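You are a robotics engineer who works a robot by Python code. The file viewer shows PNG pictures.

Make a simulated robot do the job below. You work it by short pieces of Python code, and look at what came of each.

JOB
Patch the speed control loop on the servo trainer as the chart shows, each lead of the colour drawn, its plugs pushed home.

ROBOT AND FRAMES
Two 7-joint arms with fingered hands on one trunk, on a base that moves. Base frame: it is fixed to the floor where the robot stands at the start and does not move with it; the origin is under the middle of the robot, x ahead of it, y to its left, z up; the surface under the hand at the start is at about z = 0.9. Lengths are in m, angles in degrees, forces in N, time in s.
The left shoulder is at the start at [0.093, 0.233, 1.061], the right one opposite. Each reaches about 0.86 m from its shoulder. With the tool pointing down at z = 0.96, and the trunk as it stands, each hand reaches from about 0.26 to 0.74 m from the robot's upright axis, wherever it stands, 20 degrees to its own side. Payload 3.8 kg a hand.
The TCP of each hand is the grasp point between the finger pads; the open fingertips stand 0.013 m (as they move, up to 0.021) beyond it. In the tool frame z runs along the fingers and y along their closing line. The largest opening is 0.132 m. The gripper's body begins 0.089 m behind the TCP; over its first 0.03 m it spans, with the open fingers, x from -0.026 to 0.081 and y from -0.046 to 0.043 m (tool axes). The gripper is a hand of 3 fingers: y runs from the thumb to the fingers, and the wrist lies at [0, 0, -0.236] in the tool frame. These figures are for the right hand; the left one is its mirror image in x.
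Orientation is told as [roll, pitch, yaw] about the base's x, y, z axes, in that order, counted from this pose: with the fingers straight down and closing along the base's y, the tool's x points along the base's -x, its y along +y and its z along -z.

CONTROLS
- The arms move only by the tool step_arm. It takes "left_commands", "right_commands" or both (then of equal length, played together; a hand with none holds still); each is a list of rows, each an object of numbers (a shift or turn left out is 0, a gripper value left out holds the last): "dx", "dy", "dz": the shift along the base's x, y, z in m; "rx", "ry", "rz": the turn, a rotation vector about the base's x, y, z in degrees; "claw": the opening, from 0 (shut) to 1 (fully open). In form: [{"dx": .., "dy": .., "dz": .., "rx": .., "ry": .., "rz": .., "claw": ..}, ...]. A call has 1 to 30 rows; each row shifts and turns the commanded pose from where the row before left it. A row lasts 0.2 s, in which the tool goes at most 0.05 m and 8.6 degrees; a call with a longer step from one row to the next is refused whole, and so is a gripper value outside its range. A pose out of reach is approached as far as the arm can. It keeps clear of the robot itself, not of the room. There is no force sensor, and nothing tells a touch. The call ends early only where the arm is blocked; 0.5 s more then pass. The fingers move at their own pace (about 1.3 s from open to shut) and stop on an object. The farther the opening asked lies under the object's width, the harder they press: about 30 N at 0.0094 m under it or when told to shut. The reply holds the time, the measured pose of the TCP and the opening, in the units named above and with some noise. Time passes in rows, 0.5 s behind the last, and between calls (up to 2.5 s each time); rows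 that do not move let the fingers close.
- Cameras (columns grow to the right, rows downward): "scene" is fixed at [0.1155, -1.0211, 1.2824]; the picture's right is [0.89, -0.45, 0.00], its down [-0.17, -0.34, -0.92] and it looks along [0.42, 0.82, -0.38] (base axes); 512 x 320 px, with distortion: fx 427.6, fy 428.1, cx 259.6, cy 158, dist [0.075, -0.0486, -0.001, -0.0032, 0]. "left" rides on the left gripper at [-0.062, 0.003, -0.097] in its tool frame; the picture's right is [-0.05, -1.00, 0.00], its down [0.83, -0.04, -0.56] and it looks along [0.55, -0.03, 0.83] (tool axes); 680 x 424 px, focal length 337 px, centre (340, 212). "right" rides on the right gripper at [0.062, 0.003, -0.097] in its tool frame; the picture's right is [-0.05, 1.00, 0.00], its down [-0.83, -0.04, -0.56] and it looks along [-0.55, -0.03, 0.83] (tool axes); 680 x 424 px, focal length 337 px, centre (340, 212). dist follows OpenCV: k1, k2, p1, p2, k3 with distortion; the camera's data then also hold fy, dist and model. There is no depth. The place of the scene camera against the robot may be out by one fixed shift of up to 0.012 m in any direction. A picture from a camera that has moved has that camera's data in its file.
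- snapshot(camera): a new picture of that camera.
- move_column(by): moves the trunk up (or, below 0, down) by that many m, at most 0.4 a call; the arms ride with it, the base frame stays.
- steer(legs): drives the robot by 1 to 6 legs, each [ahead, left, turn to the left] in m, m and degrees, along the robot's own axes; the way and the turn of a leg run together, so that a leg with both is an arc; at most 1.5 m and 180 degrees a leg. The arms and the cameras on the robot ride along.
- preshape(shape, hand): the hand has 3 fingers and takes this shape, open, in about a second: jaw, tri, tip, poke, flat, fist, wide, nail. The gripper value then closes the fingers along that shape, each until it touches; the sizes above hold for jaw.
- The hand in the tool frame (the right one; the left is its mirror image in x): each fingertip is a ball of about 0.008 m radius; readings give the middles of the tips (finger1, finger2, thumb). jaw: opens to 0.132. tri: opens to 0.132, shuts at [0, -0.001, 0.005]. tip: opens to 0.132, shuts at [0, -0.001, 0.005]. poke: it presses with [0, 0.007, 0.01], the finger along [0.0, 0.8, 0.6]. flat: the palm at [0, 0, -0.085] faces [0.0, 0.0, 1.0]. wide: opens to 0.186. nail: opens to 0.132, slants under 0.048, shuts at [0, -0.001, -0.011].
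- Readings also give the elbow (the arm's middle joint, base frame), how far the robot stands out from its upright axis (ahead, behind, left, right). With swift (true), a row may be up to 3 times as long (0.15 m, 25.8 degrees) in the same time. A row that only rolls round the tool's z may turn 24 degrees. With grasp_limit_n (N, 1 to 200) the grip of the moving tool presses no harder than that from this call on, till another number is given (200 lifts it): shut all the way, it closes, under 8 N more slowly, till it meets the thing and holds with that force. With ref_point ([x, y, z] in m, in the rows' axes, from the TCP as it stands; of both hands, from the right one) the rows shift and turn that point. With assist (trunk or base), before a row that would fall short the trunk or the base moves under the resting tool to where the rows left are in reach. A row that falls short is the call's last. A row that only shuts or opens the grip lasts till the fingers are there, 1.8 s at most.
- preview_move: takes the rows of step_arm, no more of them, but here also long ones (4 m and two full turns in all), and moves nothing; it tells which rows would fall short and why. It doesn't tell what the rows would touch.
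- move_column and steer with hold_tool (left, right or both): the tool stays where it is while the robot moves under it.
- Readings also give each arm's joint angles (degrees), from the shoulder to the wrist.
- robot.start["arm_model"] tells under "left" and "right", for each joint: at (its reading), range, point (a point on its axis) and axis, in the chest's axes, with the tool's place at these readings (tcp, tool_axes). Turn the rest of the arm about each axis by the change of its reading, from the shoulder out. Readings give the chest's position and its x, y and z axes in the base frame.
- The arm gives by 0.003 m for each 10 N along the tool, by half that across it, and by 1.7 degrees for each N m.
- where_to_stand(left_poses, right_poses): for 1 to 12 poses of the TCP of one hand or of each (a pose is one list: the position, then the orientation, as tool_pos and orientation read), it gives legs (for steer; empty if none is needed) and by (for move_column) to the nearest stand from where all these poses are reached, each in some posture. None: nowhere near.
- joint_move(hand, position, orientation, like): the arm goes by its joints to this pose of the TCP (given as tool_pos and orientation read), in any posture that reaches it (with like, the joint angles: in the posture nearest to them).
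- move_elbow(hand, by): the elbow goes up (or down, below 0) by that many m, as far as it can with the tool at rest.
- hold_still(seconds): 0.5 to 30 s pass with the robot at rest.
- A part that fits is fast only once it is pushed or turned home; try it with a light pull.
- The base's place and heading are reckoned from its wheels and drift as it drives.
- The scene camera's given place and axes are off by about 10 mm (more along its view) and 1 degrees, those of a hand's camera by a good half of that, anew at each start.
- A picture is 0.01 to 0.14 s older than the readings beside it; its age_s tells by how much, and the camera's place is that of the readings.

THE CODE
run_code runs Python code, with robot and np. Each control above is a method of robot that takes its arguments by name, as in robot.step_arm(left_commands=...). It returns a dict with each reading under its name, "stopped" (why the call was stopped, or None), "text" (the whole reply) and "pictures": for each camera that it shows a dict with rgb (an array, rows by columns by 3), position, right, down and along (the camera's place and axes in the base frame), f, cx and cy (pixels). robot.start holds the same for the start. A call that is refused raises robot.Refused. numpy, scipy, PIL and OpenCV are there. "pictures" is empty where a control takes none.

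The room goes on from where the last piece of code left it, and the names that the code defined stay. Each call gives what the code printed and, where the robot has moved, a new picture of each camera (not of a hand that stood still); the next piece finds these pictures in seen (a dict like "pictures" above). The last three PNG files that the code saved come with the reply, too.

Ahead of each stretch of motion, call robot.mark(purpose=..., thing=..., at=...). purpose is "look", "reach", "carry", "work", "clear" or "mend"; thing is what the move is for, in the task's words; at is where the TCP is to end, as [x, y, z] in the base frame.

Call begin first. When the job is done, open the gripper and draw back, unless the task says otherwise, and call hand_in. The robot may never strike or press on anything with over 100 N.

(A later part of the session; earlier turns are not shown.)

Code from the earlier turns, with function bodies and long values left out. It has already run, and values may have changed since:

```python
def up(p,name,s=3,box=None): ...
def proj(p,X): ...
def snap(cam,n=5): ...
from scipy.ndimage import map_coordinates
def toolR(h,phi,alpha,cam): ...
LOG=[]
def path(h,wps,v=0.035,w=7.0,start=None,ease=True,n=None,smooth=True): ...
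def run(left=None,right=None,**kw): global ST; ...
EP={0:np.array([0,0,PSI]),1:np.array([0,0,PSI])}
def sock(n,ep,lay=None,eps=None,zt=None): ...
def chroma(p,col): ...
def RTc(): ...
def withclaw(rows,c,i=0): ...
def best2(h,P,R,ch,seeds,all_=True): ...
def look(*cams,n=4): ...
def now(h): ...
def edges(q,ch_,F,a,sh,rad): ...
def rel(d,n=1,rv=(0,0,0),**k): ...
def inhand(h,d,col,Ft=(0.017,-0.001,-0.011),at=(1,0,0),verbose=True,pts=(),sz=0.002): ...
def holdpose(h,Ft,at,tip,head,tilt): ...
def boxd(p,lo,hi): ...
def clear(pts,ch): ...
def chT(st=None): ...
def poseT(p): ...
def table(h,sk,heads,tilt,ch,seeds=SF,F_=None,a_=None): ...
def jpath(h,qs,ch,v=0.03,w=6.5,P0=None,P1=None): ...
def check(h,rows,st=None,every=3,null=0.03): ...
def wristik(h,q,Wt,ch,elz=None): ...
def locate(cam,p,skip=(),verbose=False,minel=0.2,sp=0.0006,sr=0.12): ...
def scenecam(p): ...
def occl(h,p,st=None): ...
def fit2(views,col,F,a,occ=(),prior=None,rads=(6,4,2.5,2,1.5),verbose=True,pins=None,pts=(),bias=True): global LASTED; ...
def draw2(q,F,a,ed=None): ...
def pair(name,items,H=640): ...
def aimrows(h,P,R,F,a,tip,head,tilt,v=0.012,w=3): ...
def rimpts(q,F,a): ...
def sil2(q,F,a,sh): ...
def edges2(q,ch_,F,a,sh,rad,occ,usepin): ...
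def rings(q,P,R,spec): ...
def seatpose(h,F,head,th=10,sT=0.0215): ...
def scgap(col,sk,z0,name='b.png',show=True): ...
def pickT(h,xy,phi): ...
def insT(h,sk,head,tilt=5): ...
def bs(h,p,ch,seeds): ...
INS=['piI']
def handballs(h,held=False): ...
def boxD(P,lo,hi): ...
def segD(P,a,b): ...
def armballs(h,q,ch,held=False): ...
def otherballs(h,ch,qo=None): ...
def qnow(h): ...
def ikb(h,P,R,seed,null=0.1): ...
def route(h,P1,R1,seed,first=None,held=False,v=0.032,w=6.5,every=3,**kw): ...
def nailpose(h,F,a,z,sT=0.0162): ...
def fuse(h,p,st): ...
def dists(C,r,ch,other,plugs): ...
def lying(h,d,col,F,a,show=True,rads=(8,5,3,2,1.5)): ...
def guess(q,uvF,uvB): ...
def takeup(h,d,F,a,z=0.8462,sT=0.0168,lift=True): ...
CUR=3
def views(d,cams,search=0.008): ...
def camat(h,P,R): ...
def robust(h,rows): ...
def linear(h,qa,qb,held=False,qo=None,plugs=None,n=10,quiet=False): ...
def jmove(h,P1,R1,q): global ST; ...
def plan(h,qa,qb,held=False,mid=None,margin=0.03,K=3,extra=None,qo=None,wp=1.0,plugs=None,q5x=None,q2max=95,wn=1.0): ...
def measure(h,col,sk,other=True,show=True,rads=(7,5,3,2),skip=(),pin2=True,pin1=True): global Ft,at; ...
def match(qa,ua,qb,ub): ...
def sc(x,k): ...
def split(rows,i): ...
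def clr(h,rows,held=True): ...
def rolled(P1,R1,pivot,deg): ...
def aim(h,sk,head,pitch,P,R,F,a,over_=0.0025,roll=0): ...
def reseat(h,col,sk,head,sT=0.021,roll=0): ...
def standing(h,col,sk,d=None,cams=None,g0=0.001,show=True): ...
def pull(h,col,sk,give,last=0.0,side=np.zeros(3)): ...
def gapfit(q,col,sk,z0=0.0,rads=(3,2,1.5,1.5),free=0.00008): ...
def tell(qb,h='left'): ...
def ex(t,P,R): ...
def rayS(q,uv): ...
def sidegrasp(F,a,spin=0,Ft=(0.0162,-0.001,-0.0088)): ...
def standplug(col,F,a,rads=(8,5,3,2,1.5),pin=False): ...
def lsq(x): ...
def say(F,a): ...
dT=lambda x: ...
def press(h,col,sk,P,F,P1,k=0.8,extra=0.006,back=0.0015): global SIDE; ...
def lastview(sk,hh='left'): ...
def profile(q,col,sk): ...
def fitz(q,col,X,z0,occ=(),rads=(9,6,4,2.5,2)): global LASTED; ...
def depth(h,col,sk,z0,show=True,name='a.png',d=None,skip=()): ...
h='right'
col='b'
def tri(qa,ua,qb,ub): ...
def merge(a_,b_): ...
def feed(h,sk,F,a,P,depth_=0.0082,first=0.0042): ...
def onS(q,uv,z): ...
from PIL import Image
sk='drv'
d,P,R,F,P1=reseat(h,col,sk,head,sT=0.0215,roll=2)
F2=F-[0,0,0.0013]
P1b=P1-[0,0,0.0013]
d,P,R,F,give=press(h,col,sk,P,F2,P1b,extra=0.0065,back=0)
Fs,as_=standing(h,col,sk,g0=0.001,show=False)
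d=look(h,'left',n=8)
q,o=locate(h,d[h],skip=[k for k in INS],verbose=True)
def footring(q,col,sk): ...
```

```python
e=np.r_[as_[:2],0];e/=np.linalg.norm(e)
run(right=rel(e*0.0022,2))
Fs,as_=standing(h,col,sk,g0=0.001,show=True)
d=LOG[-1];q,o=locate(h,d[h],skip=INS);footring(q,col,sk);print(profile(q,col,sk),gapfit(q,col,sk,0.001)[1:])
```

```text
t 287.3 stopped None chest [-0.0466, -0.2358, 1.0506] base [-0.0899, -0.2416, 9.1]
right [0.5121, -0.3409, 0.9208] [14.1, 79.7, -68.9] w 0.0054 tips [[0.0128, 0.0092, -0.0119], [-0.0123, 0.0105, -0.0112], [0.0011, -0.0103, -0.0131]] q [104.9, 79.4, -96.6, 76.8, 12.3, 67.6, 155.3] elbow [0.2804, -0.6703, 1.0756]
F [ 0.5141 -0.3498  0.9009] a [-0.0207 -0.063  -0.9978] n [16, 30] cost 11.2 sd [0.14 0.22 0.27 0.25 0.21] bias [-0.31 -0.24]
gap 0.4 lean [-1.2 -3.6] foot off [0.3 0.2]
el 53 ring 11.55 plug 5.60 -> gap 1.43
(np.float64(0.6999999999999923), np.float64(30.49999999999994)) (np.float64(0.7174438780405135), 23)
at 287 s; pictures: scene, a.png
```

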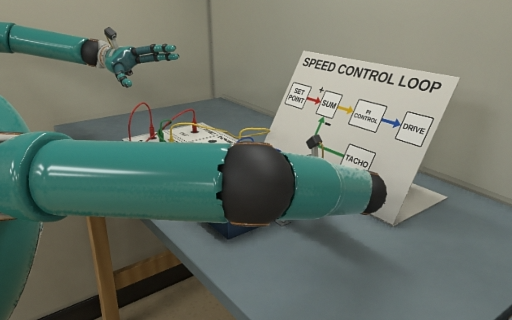

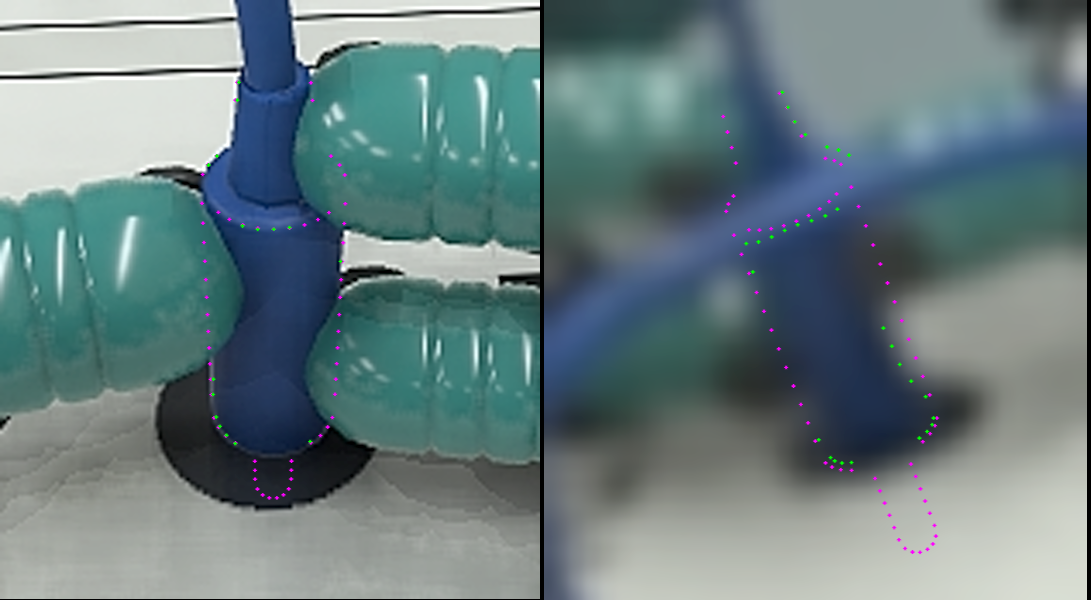

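```python
d,P,R,F=pull(h,col,sk,0.008,0.0,side=-e*0.0015)
Fs,as_=standing(h,col,sk,g0=0.001,show=True)
d=LOG[-1];q,o=locate(h,d[h],skip=INS);footring(q,col,sk);print(profile(q,col,sk),gapfit(q,col,sk,0.001)[1:])
up(d[h],'c.png',2,(0,0,680,424))
```

```text
t 288.5 stopped None chest [-0.0454, -0.2353, 1.0515] base [-0.0899, -0.2417, 9.1]
right [0.5125, -0.3417, 0.9211] [11.2, 79.5, -71.8] w 0.0049 tips [[0.0123, 0.0104, -0.0112], [-0.0123, 0.0114, -0.0104], [0.0006, -0.0117, -0.0126]] q [105.3, 79.8, -96.6, 77.2, 11.8, 67.5, 156.2] elbow [0.2804, -0.6713, 1.0764]
gap 2.7 mm [-0.52  0.61] n 20 in hand [-21.   -0.9  -5.3] sockets ['drv', 'ang']
t 289.9 stopped None chest [-0.0456, -0.235, 1.0516] base [-0.0899, -0.2417, 9.1]
right [0.5118, -0.3406, 0.9226] [11.2, 79.5, -71.5] w 0.0234 tips [[0.0129, 0.0205, -0.0097], [-0.0121, 0.0209, -0.0102], [0.0009, -0.0226, -0.0122]] q [105.4, 79.8, -96.5, 77.2, 11.9, 67.4, 156.3] elbow [0.2845, -0.6692, 1.0814]
gap 2.3 mm [-0.91  0.21] n 51 in hand [-22.6  -0.9  -7. ] sockets ['drv']
F [ 0.5138 -0.3495  0.9006] a [ 0.0042 -0.0633 -0.998 ] n [51, 52] cost 23.8 sd [0.07 0.23 0.23 0.15 0.15] bias [-0.51 -0.86]
gap 0.2 lean [ 0.2 -3.6] foot off [-0.   0.5]
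el 54 ring 11.14 plug 5.24 -> gap 1.43
(np.float64(1.2999999999999905), np.float64(30.79999999999994)) (np.float64(0.8440404880785124), 51)
at 290 s; pictures: scene, right, b.png, a.png, c.png
```

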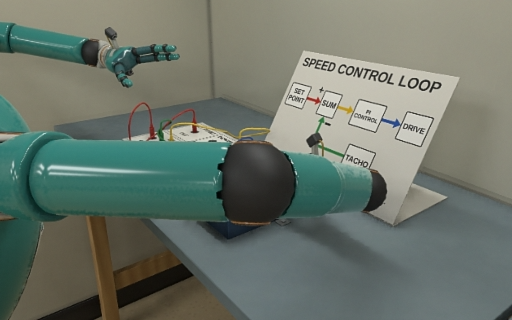

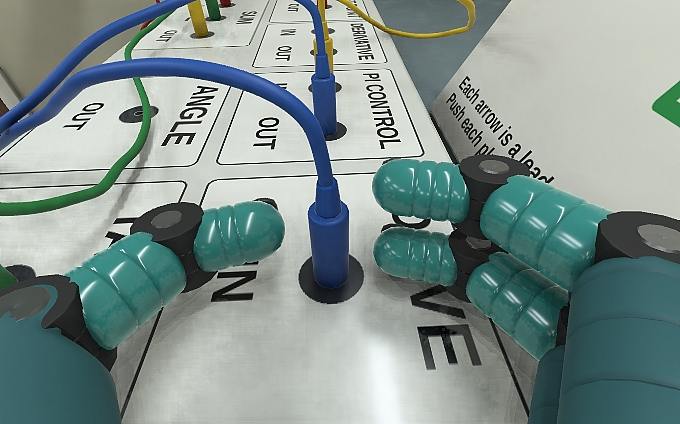

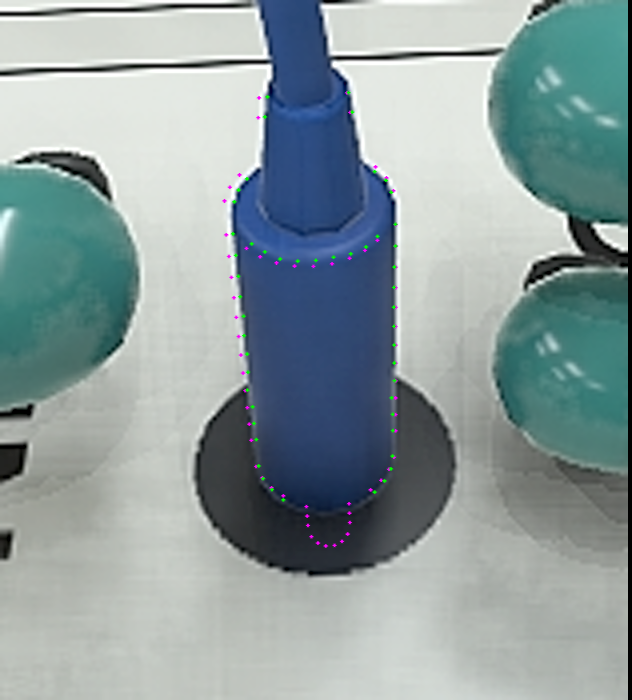

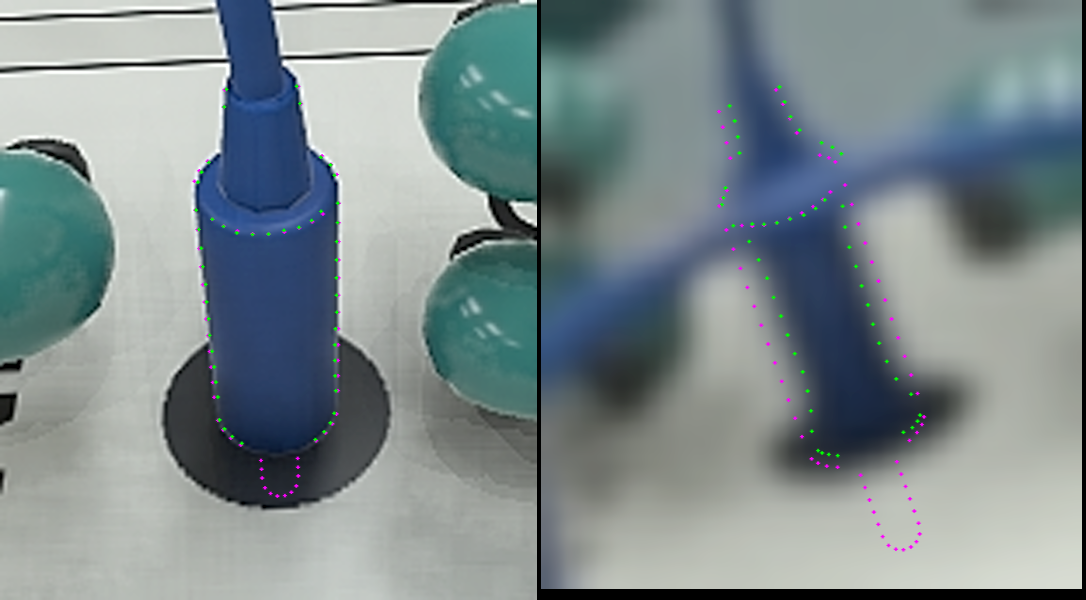

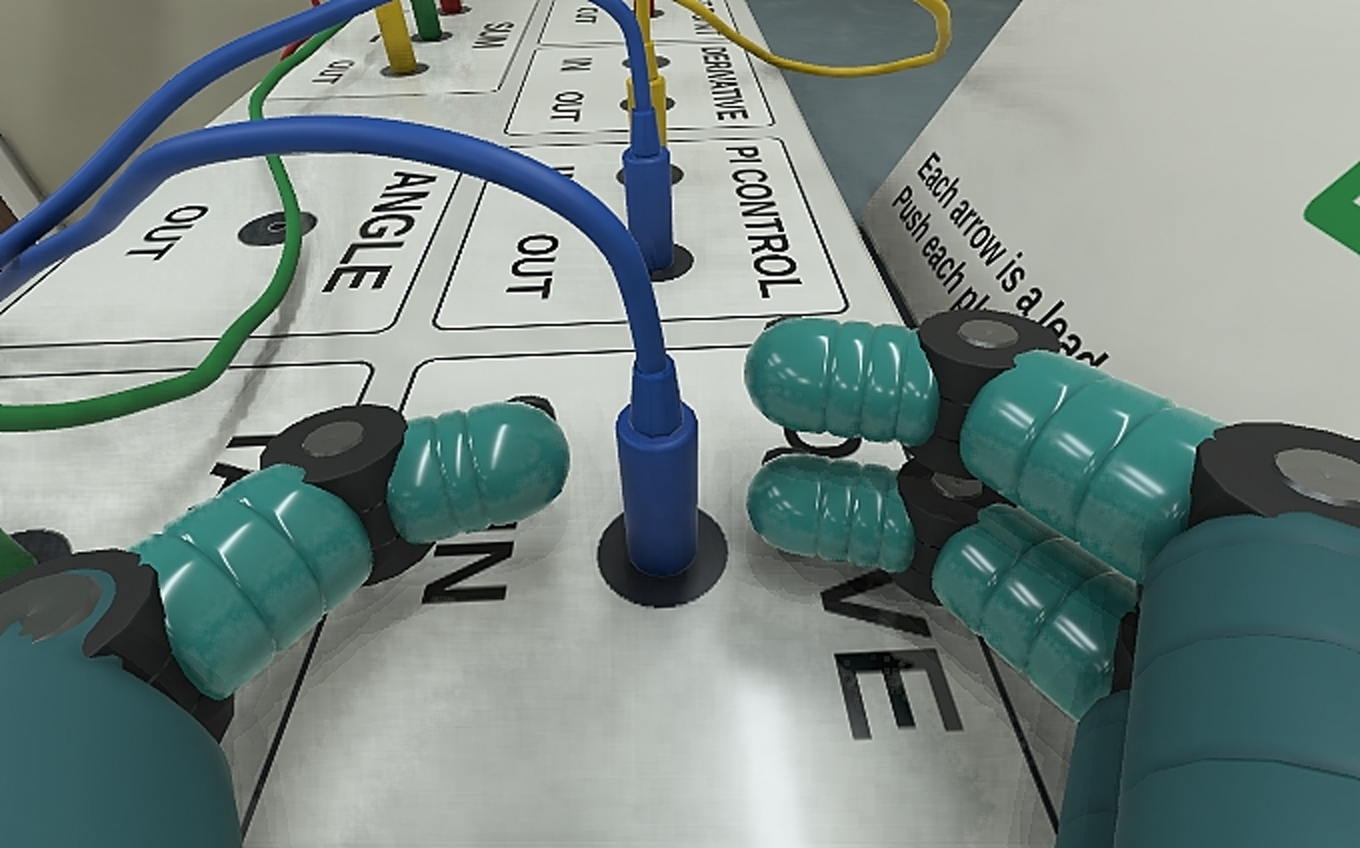

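```python
INS.append('drv')
P,R=now(h);b=np.r_[R[:2,2],0];b/=np.linalg.norm(b)
w1=P-b*0.055+[0,0,0.008];w2=P-b*0.125+RTc()@np.array([-0.03,0,0.065])
R2=toolR(h,92+np.degrees(EP[CUR][2]),90-6,1)
rows=path(h,[(w1,R),(w2,R2)],v=0.022,start=(P,R));rows=withclaw(rows,1.0,5);print(len(rows));clr(h,rows,False)
print(robot.preview_move(right_commands=rows)['text'][:200])
```

```text
9
[105  80 -97  76  12  69 156] [ 0.45 -0.42  0.93] el [ 0.16 -0.7   1.08] {'wall': 89.6, 'table': 5.5, 'trainer': 0.6, 'chart': 6.0, 'trunk': 30.3, 'plugs': 0.1, 'other': 39.0}
[105  81 -97  74  12  71 157] [ 0.45 -0.44  0.93] el [ 0.16 -0.71  1.08] {'wall': 91.1, 'table': 5.7, 'trainer': 0.8, 'chart': 6.2, 'trunk': 30.4, 'plugs': 1.1, 'other': 40.2}
[105  82 -97  72  11  74 157] [ 0.45 -0.46  0.93] el [ 0.16 -0.71  1.08] {'wall': 93.0, 'table': 6.1, 'trainer': 1.2, 'chart': 6.5, 'trunk': 30.5, 'plugs': 2.7, 'other': 41.7}
[105  83 -97  70  11  78 157] [ 0.44 -0.47  0.94] el [ 0.15 -0.71  1.08] {'wall': 94.8, 'table': 6.9, 'trainer': 1.9, 'chart': 7.1, 'trunk': 30.6, 'plugs': 4.4, 'other': 43.1}
[105  84 -97  68  12  82 158] [ 0.44 -0.49  0.95] el [ 0.15 -0.71  1.09] {'wall': 96.4, 'table': 7.9, 'trainer': 3.5, 'chart': 8.0, 'trunk': 30.7, 'plugs': 5.9, 'other': 44.1}
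[105  85 -97  67  12  86 159] [ 0.43 -0.51  0.96] el [ 0.14 -0.72  1.09] {'wall': 97.9, 'table': 9.2, 'trainer': 5.3, 'chart': 9.0, 'trunk': 30.8, 'plugs': 7.5, 'other': 45.1}
[105  86 -96  65  12  90 160] [ 0.42 -0.52  0.97] el [ 0.14 -0.72  1.09] {'wall': 99.4, 'table': 10.3, 'trainer': 7.0, 'chart': 10.0, 'trunk': 30.8, 'plugs': 9.1, 'other': 46.1}
[105  86 -96  63  13  93 161] [ 0.42 -0.53  0.98] el [ 0.14 -0.72  1.09] {'wall': 100.4, 'table': 11.1, 'trainer': 8.3, 'chart': 10.7, 'trunk': 30.9, 'plugs': 10.3, 'other': 46.9}
[105  87 -96  62  13  94 162] [ 0.41 -0.54  0.99] el [ 0.14 -0.72  1.09] {'wall': 100.5, 'table': 11.6, 'trainer': 9.2, 'chart': 11.2, 'trunk': 30.9, 'plugs': 11.1, 'other': 47.4}
every row is in reach
right fingertips at the last pose, as now bent (base frame): [[0.519, -0.474, 1.002], [0.52, -0.477, 0.978], [0.478, -0.486, 0.99]]
at 290 s; pictures: scene
```

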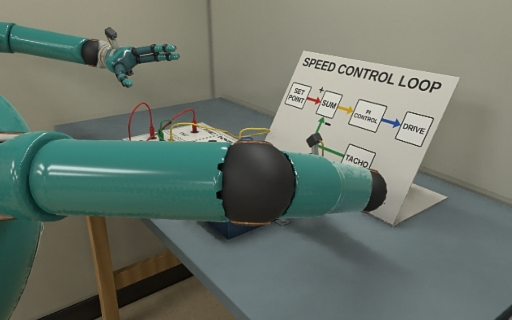

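```python
robot.mark(purpose='clear',thing='blue plug in DRIVE IN',at=w2.tolist())
run(right=rows)
d=look(h,'left',n=8)
up(d[h],'a.png',4,(130,20,500,250));up(d['left'],'b.png',2,(0,0,680,424))
s=snap('scene',6);up(s,'c.png',5,(110,80,340,250))
```

```text
t 292.2 stopped None chest [-0.0456, -0.2349, 1.0516] base [-0.0899, -0.2417, 9.1]
right [0.4979, -0.4701, 0.9886] [1.7, 84.0, -77.3] w 0.1302 tips [[0.0114, 0.073, 0.005], [-0.0116, 0.0742, 0.0056], [0.0004, -0.0748, 0.0044]] q [104.1, 87.0, -94.2, 62.7, 12.2, 93.8, 162.4] elbow [0.2517, -0.7011, 1.0894]
at 292 s; pictures: scene, right, a.png, b.png, c.png
```

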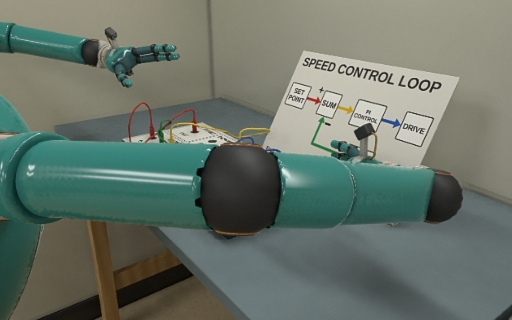

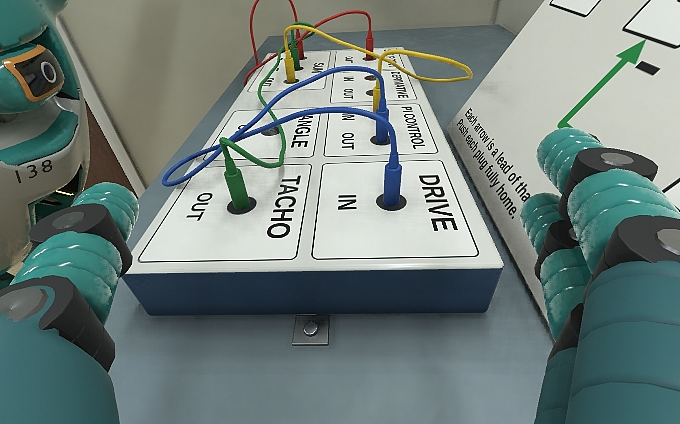

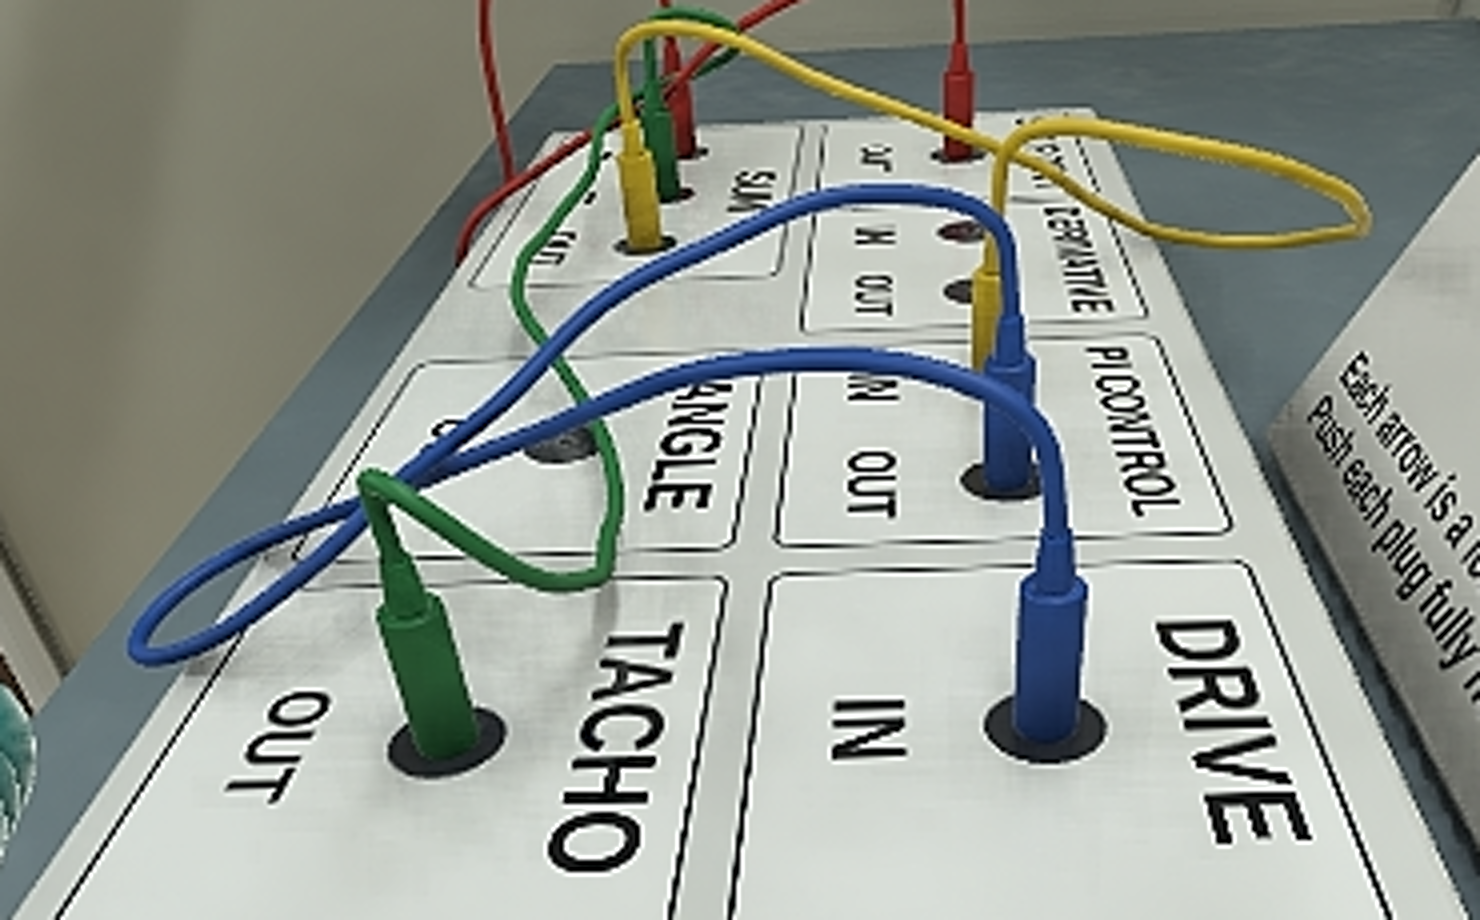

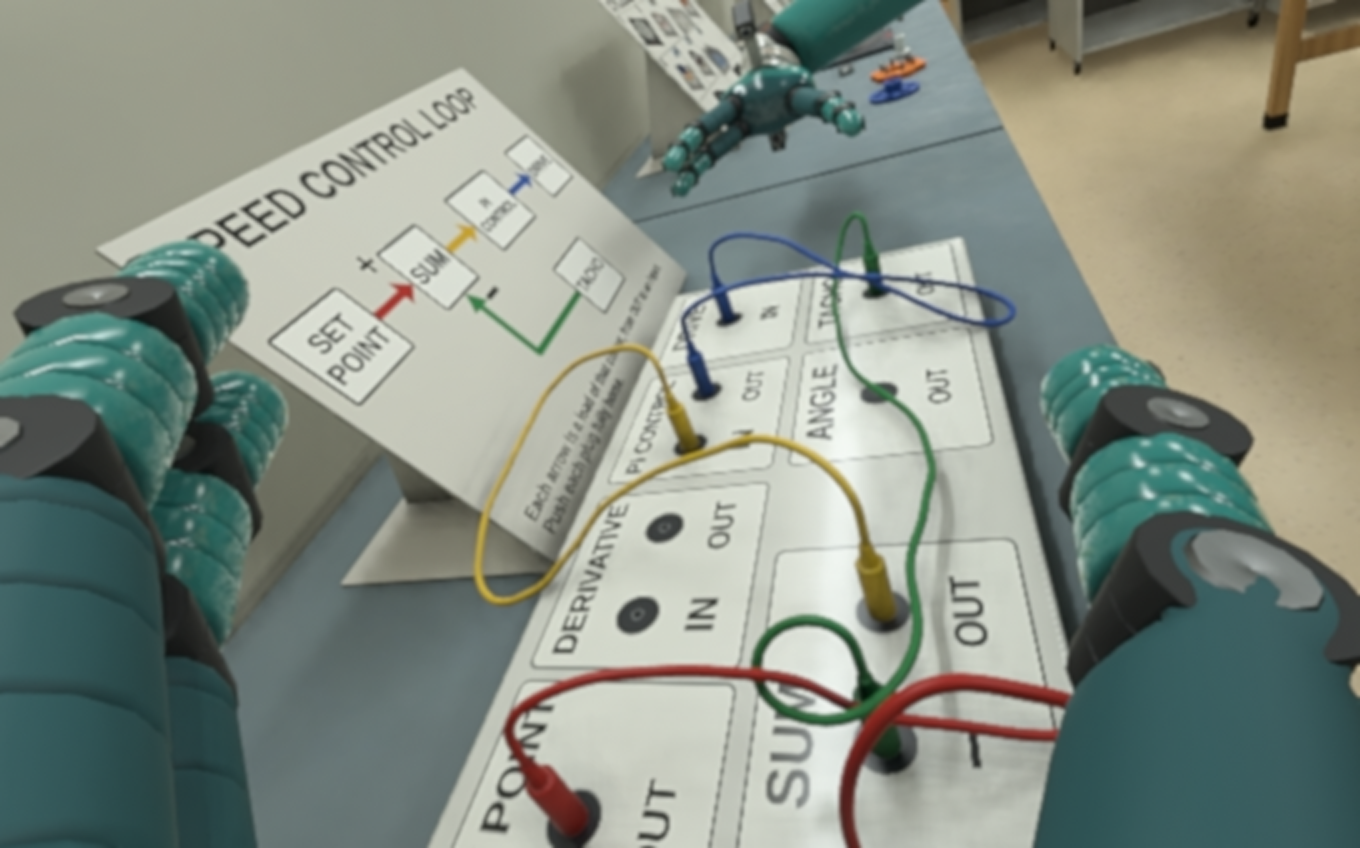

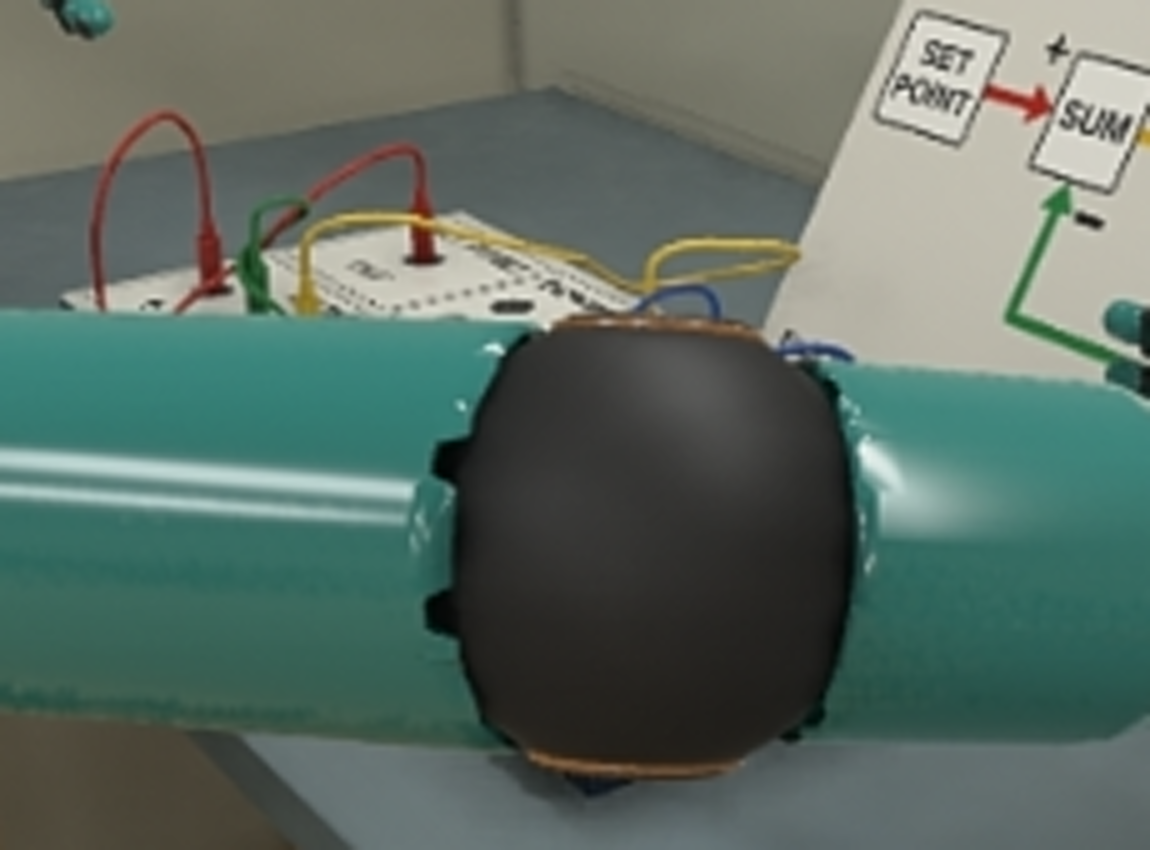

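```python
qr,o=locate('right',d['right'],skip=[],verbose=True);ql,o2=locate('left',d['left'],skip=[],verbose=True)
COL={'drv':'b','piO':'b','piI':'y','sumO':'y','tac':'g','sum-':'g','set':'r','sum+':'r'}
tiles=[]
for s_,c_ in COL.items():
    out=[s_]
    for q in(qr,ql):
        try:
            pf=profile(q,c_,s_);Fg_,g_,n_=gapfit(q,c_,s_,0.001);out.append('foot %.1f top %.1f fit %.1f n%d'%(pf[0],pf[1],g_,n_))
        except Exception as ex: out.append('ERR')
    print(' | '.join(out))
def tile(q,s_,gap=0.0007):
    X=sock(s_,CUR);C=X+[0,0,0.016];uv=proj(q,C);r=0.03*337/np.linalg.norm(C-q['position']);S=320
    im=Image.fromarray(q['rgb']).transform((S,S),Image.EXTENT,(uv[0]-r+.5,uv[1]-r+.5,uv[0]+r+.5,uv[1]+r+.5),Image.BICUBIC)
    from PIL import ImageDraw
    dr=ImageDraw.Draw(im);t=np.linspace(0,2*np.pi,14,endpoint=False)
    for z,rad,c in((0,0.0109,(0,255,255)),(gap,0.006,(255,0,255)),(gap+0.028,0.006,(255,0,255))):
        for u in proj(q,X+np.c_[rad*np.cos(t),rad*np.sin(t),0*t+z]):
            x,y=(u-uv+r)*S/(2*r);dr.ellipse((x-1,y-1,x+1,y+1),fill=c)
    dr.text((4,4),s_,fill=(255,0,0));return im
for nm,q in(('a.png',qr),('b.png',ql)):
    W=Image.new('RGB',(1280,640))
    for i,s_ in enumerate(COL): W.paste(tile(q,s_),(i%4*320,i//4*320))
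    W.save(nm)
```

```text
right ['drv', 'tac'] nudge [ 0.3 -1.3  0.1] [0.21 0.05 0.03] rms px 0.05
   left ['sumO', 'dI', 'dO', 'ang'] nudge [-0.2  0.  -0.1] [-0.03 -0.07  0.  ] rms px 0.05
drv | foot 0.4 top 30.3 fit 1.7 n49 | foot 0.9 top 26.8 fit -0.8 n53
piO | foot -0.1 top 29.8 fit 1.5 n40 | foot 0.3 top 28.8 fit 0.4 n51
piI | foot -4.0 top 30.5 fit 1.4 n43 | foot -4.0 top 28.9 fit 0.9 n49
sumO | foot -0.4 top 28.9 fit 1.3 n50 | foot 0.8 top 30.7 fit 1.6 n50
tac | foot 0.3 top 29.3 fit 0.9 n49 | foot -0.4 top 29.0 fit 1.1 n33
sum- | foot -0.3 top 29.7 fit 1.5 n48 | foot 0.9 top 25.0 fit 0.7 n21
set | foot 0.5 top 29.5 fit 1.8 n47 | foot 0.2 top 30.3 fit 1.3 n50
sum+ | foot 0.2 top 30.0 fit 1.8 n50 | foot -4.0 top 25.0 fit 1.0 n0
at 292 s; pictures: a.png, b.png
```

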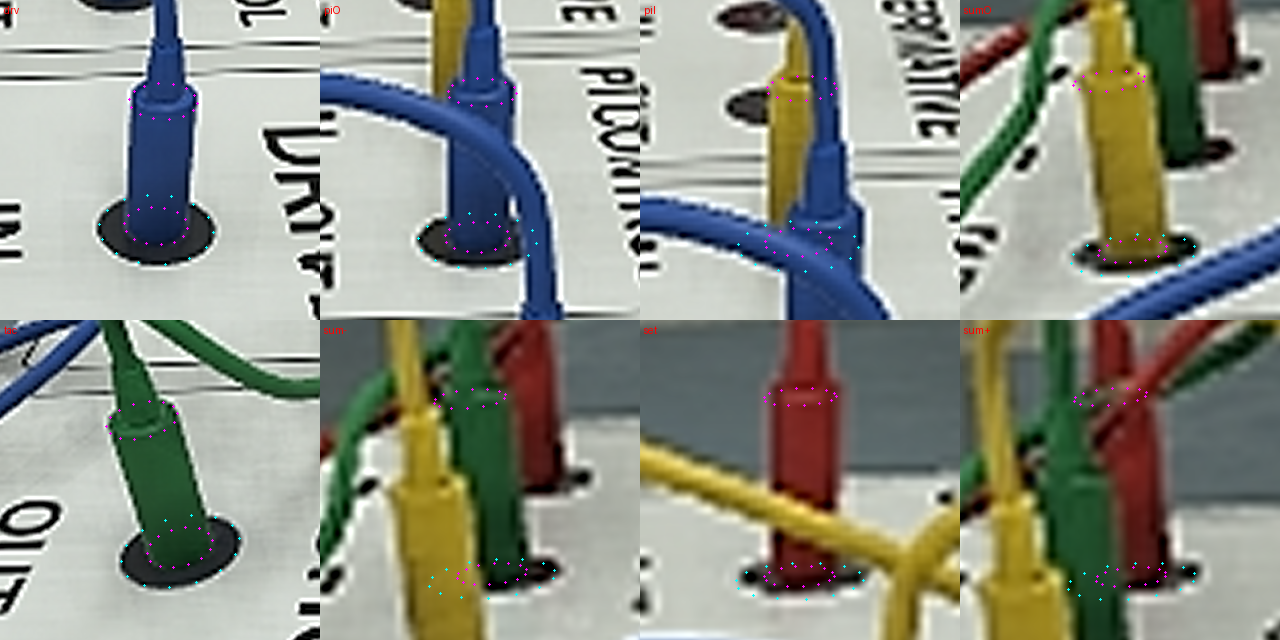

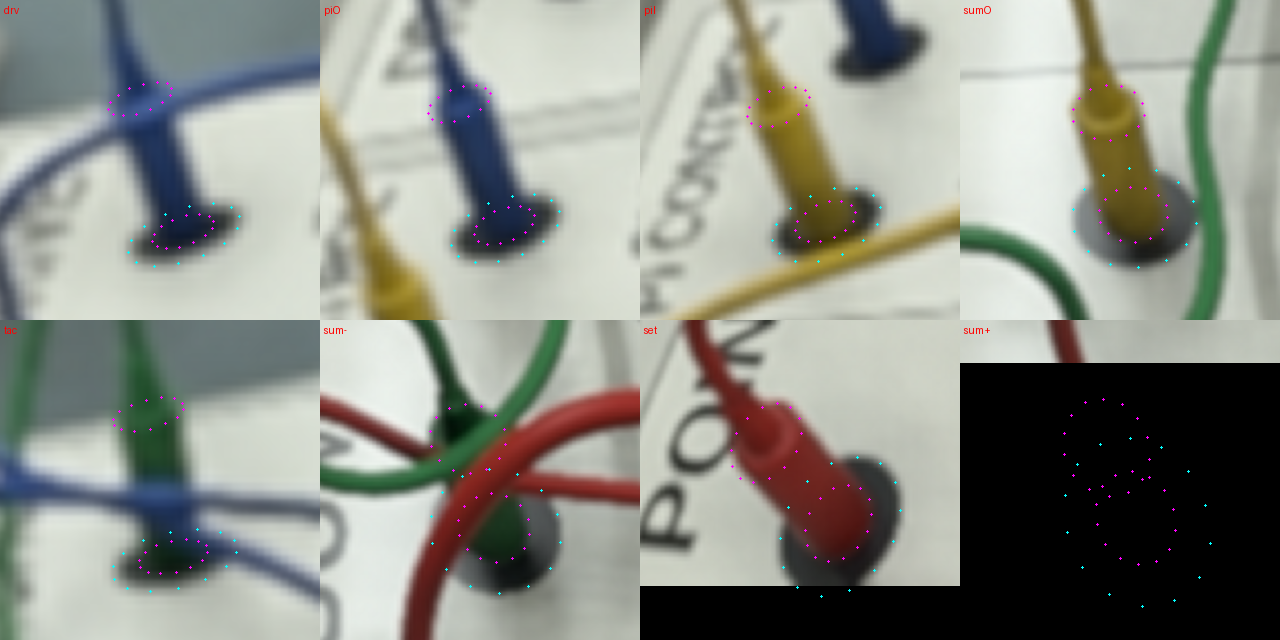

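Request:
hand_in()

```text
Handed in.
```

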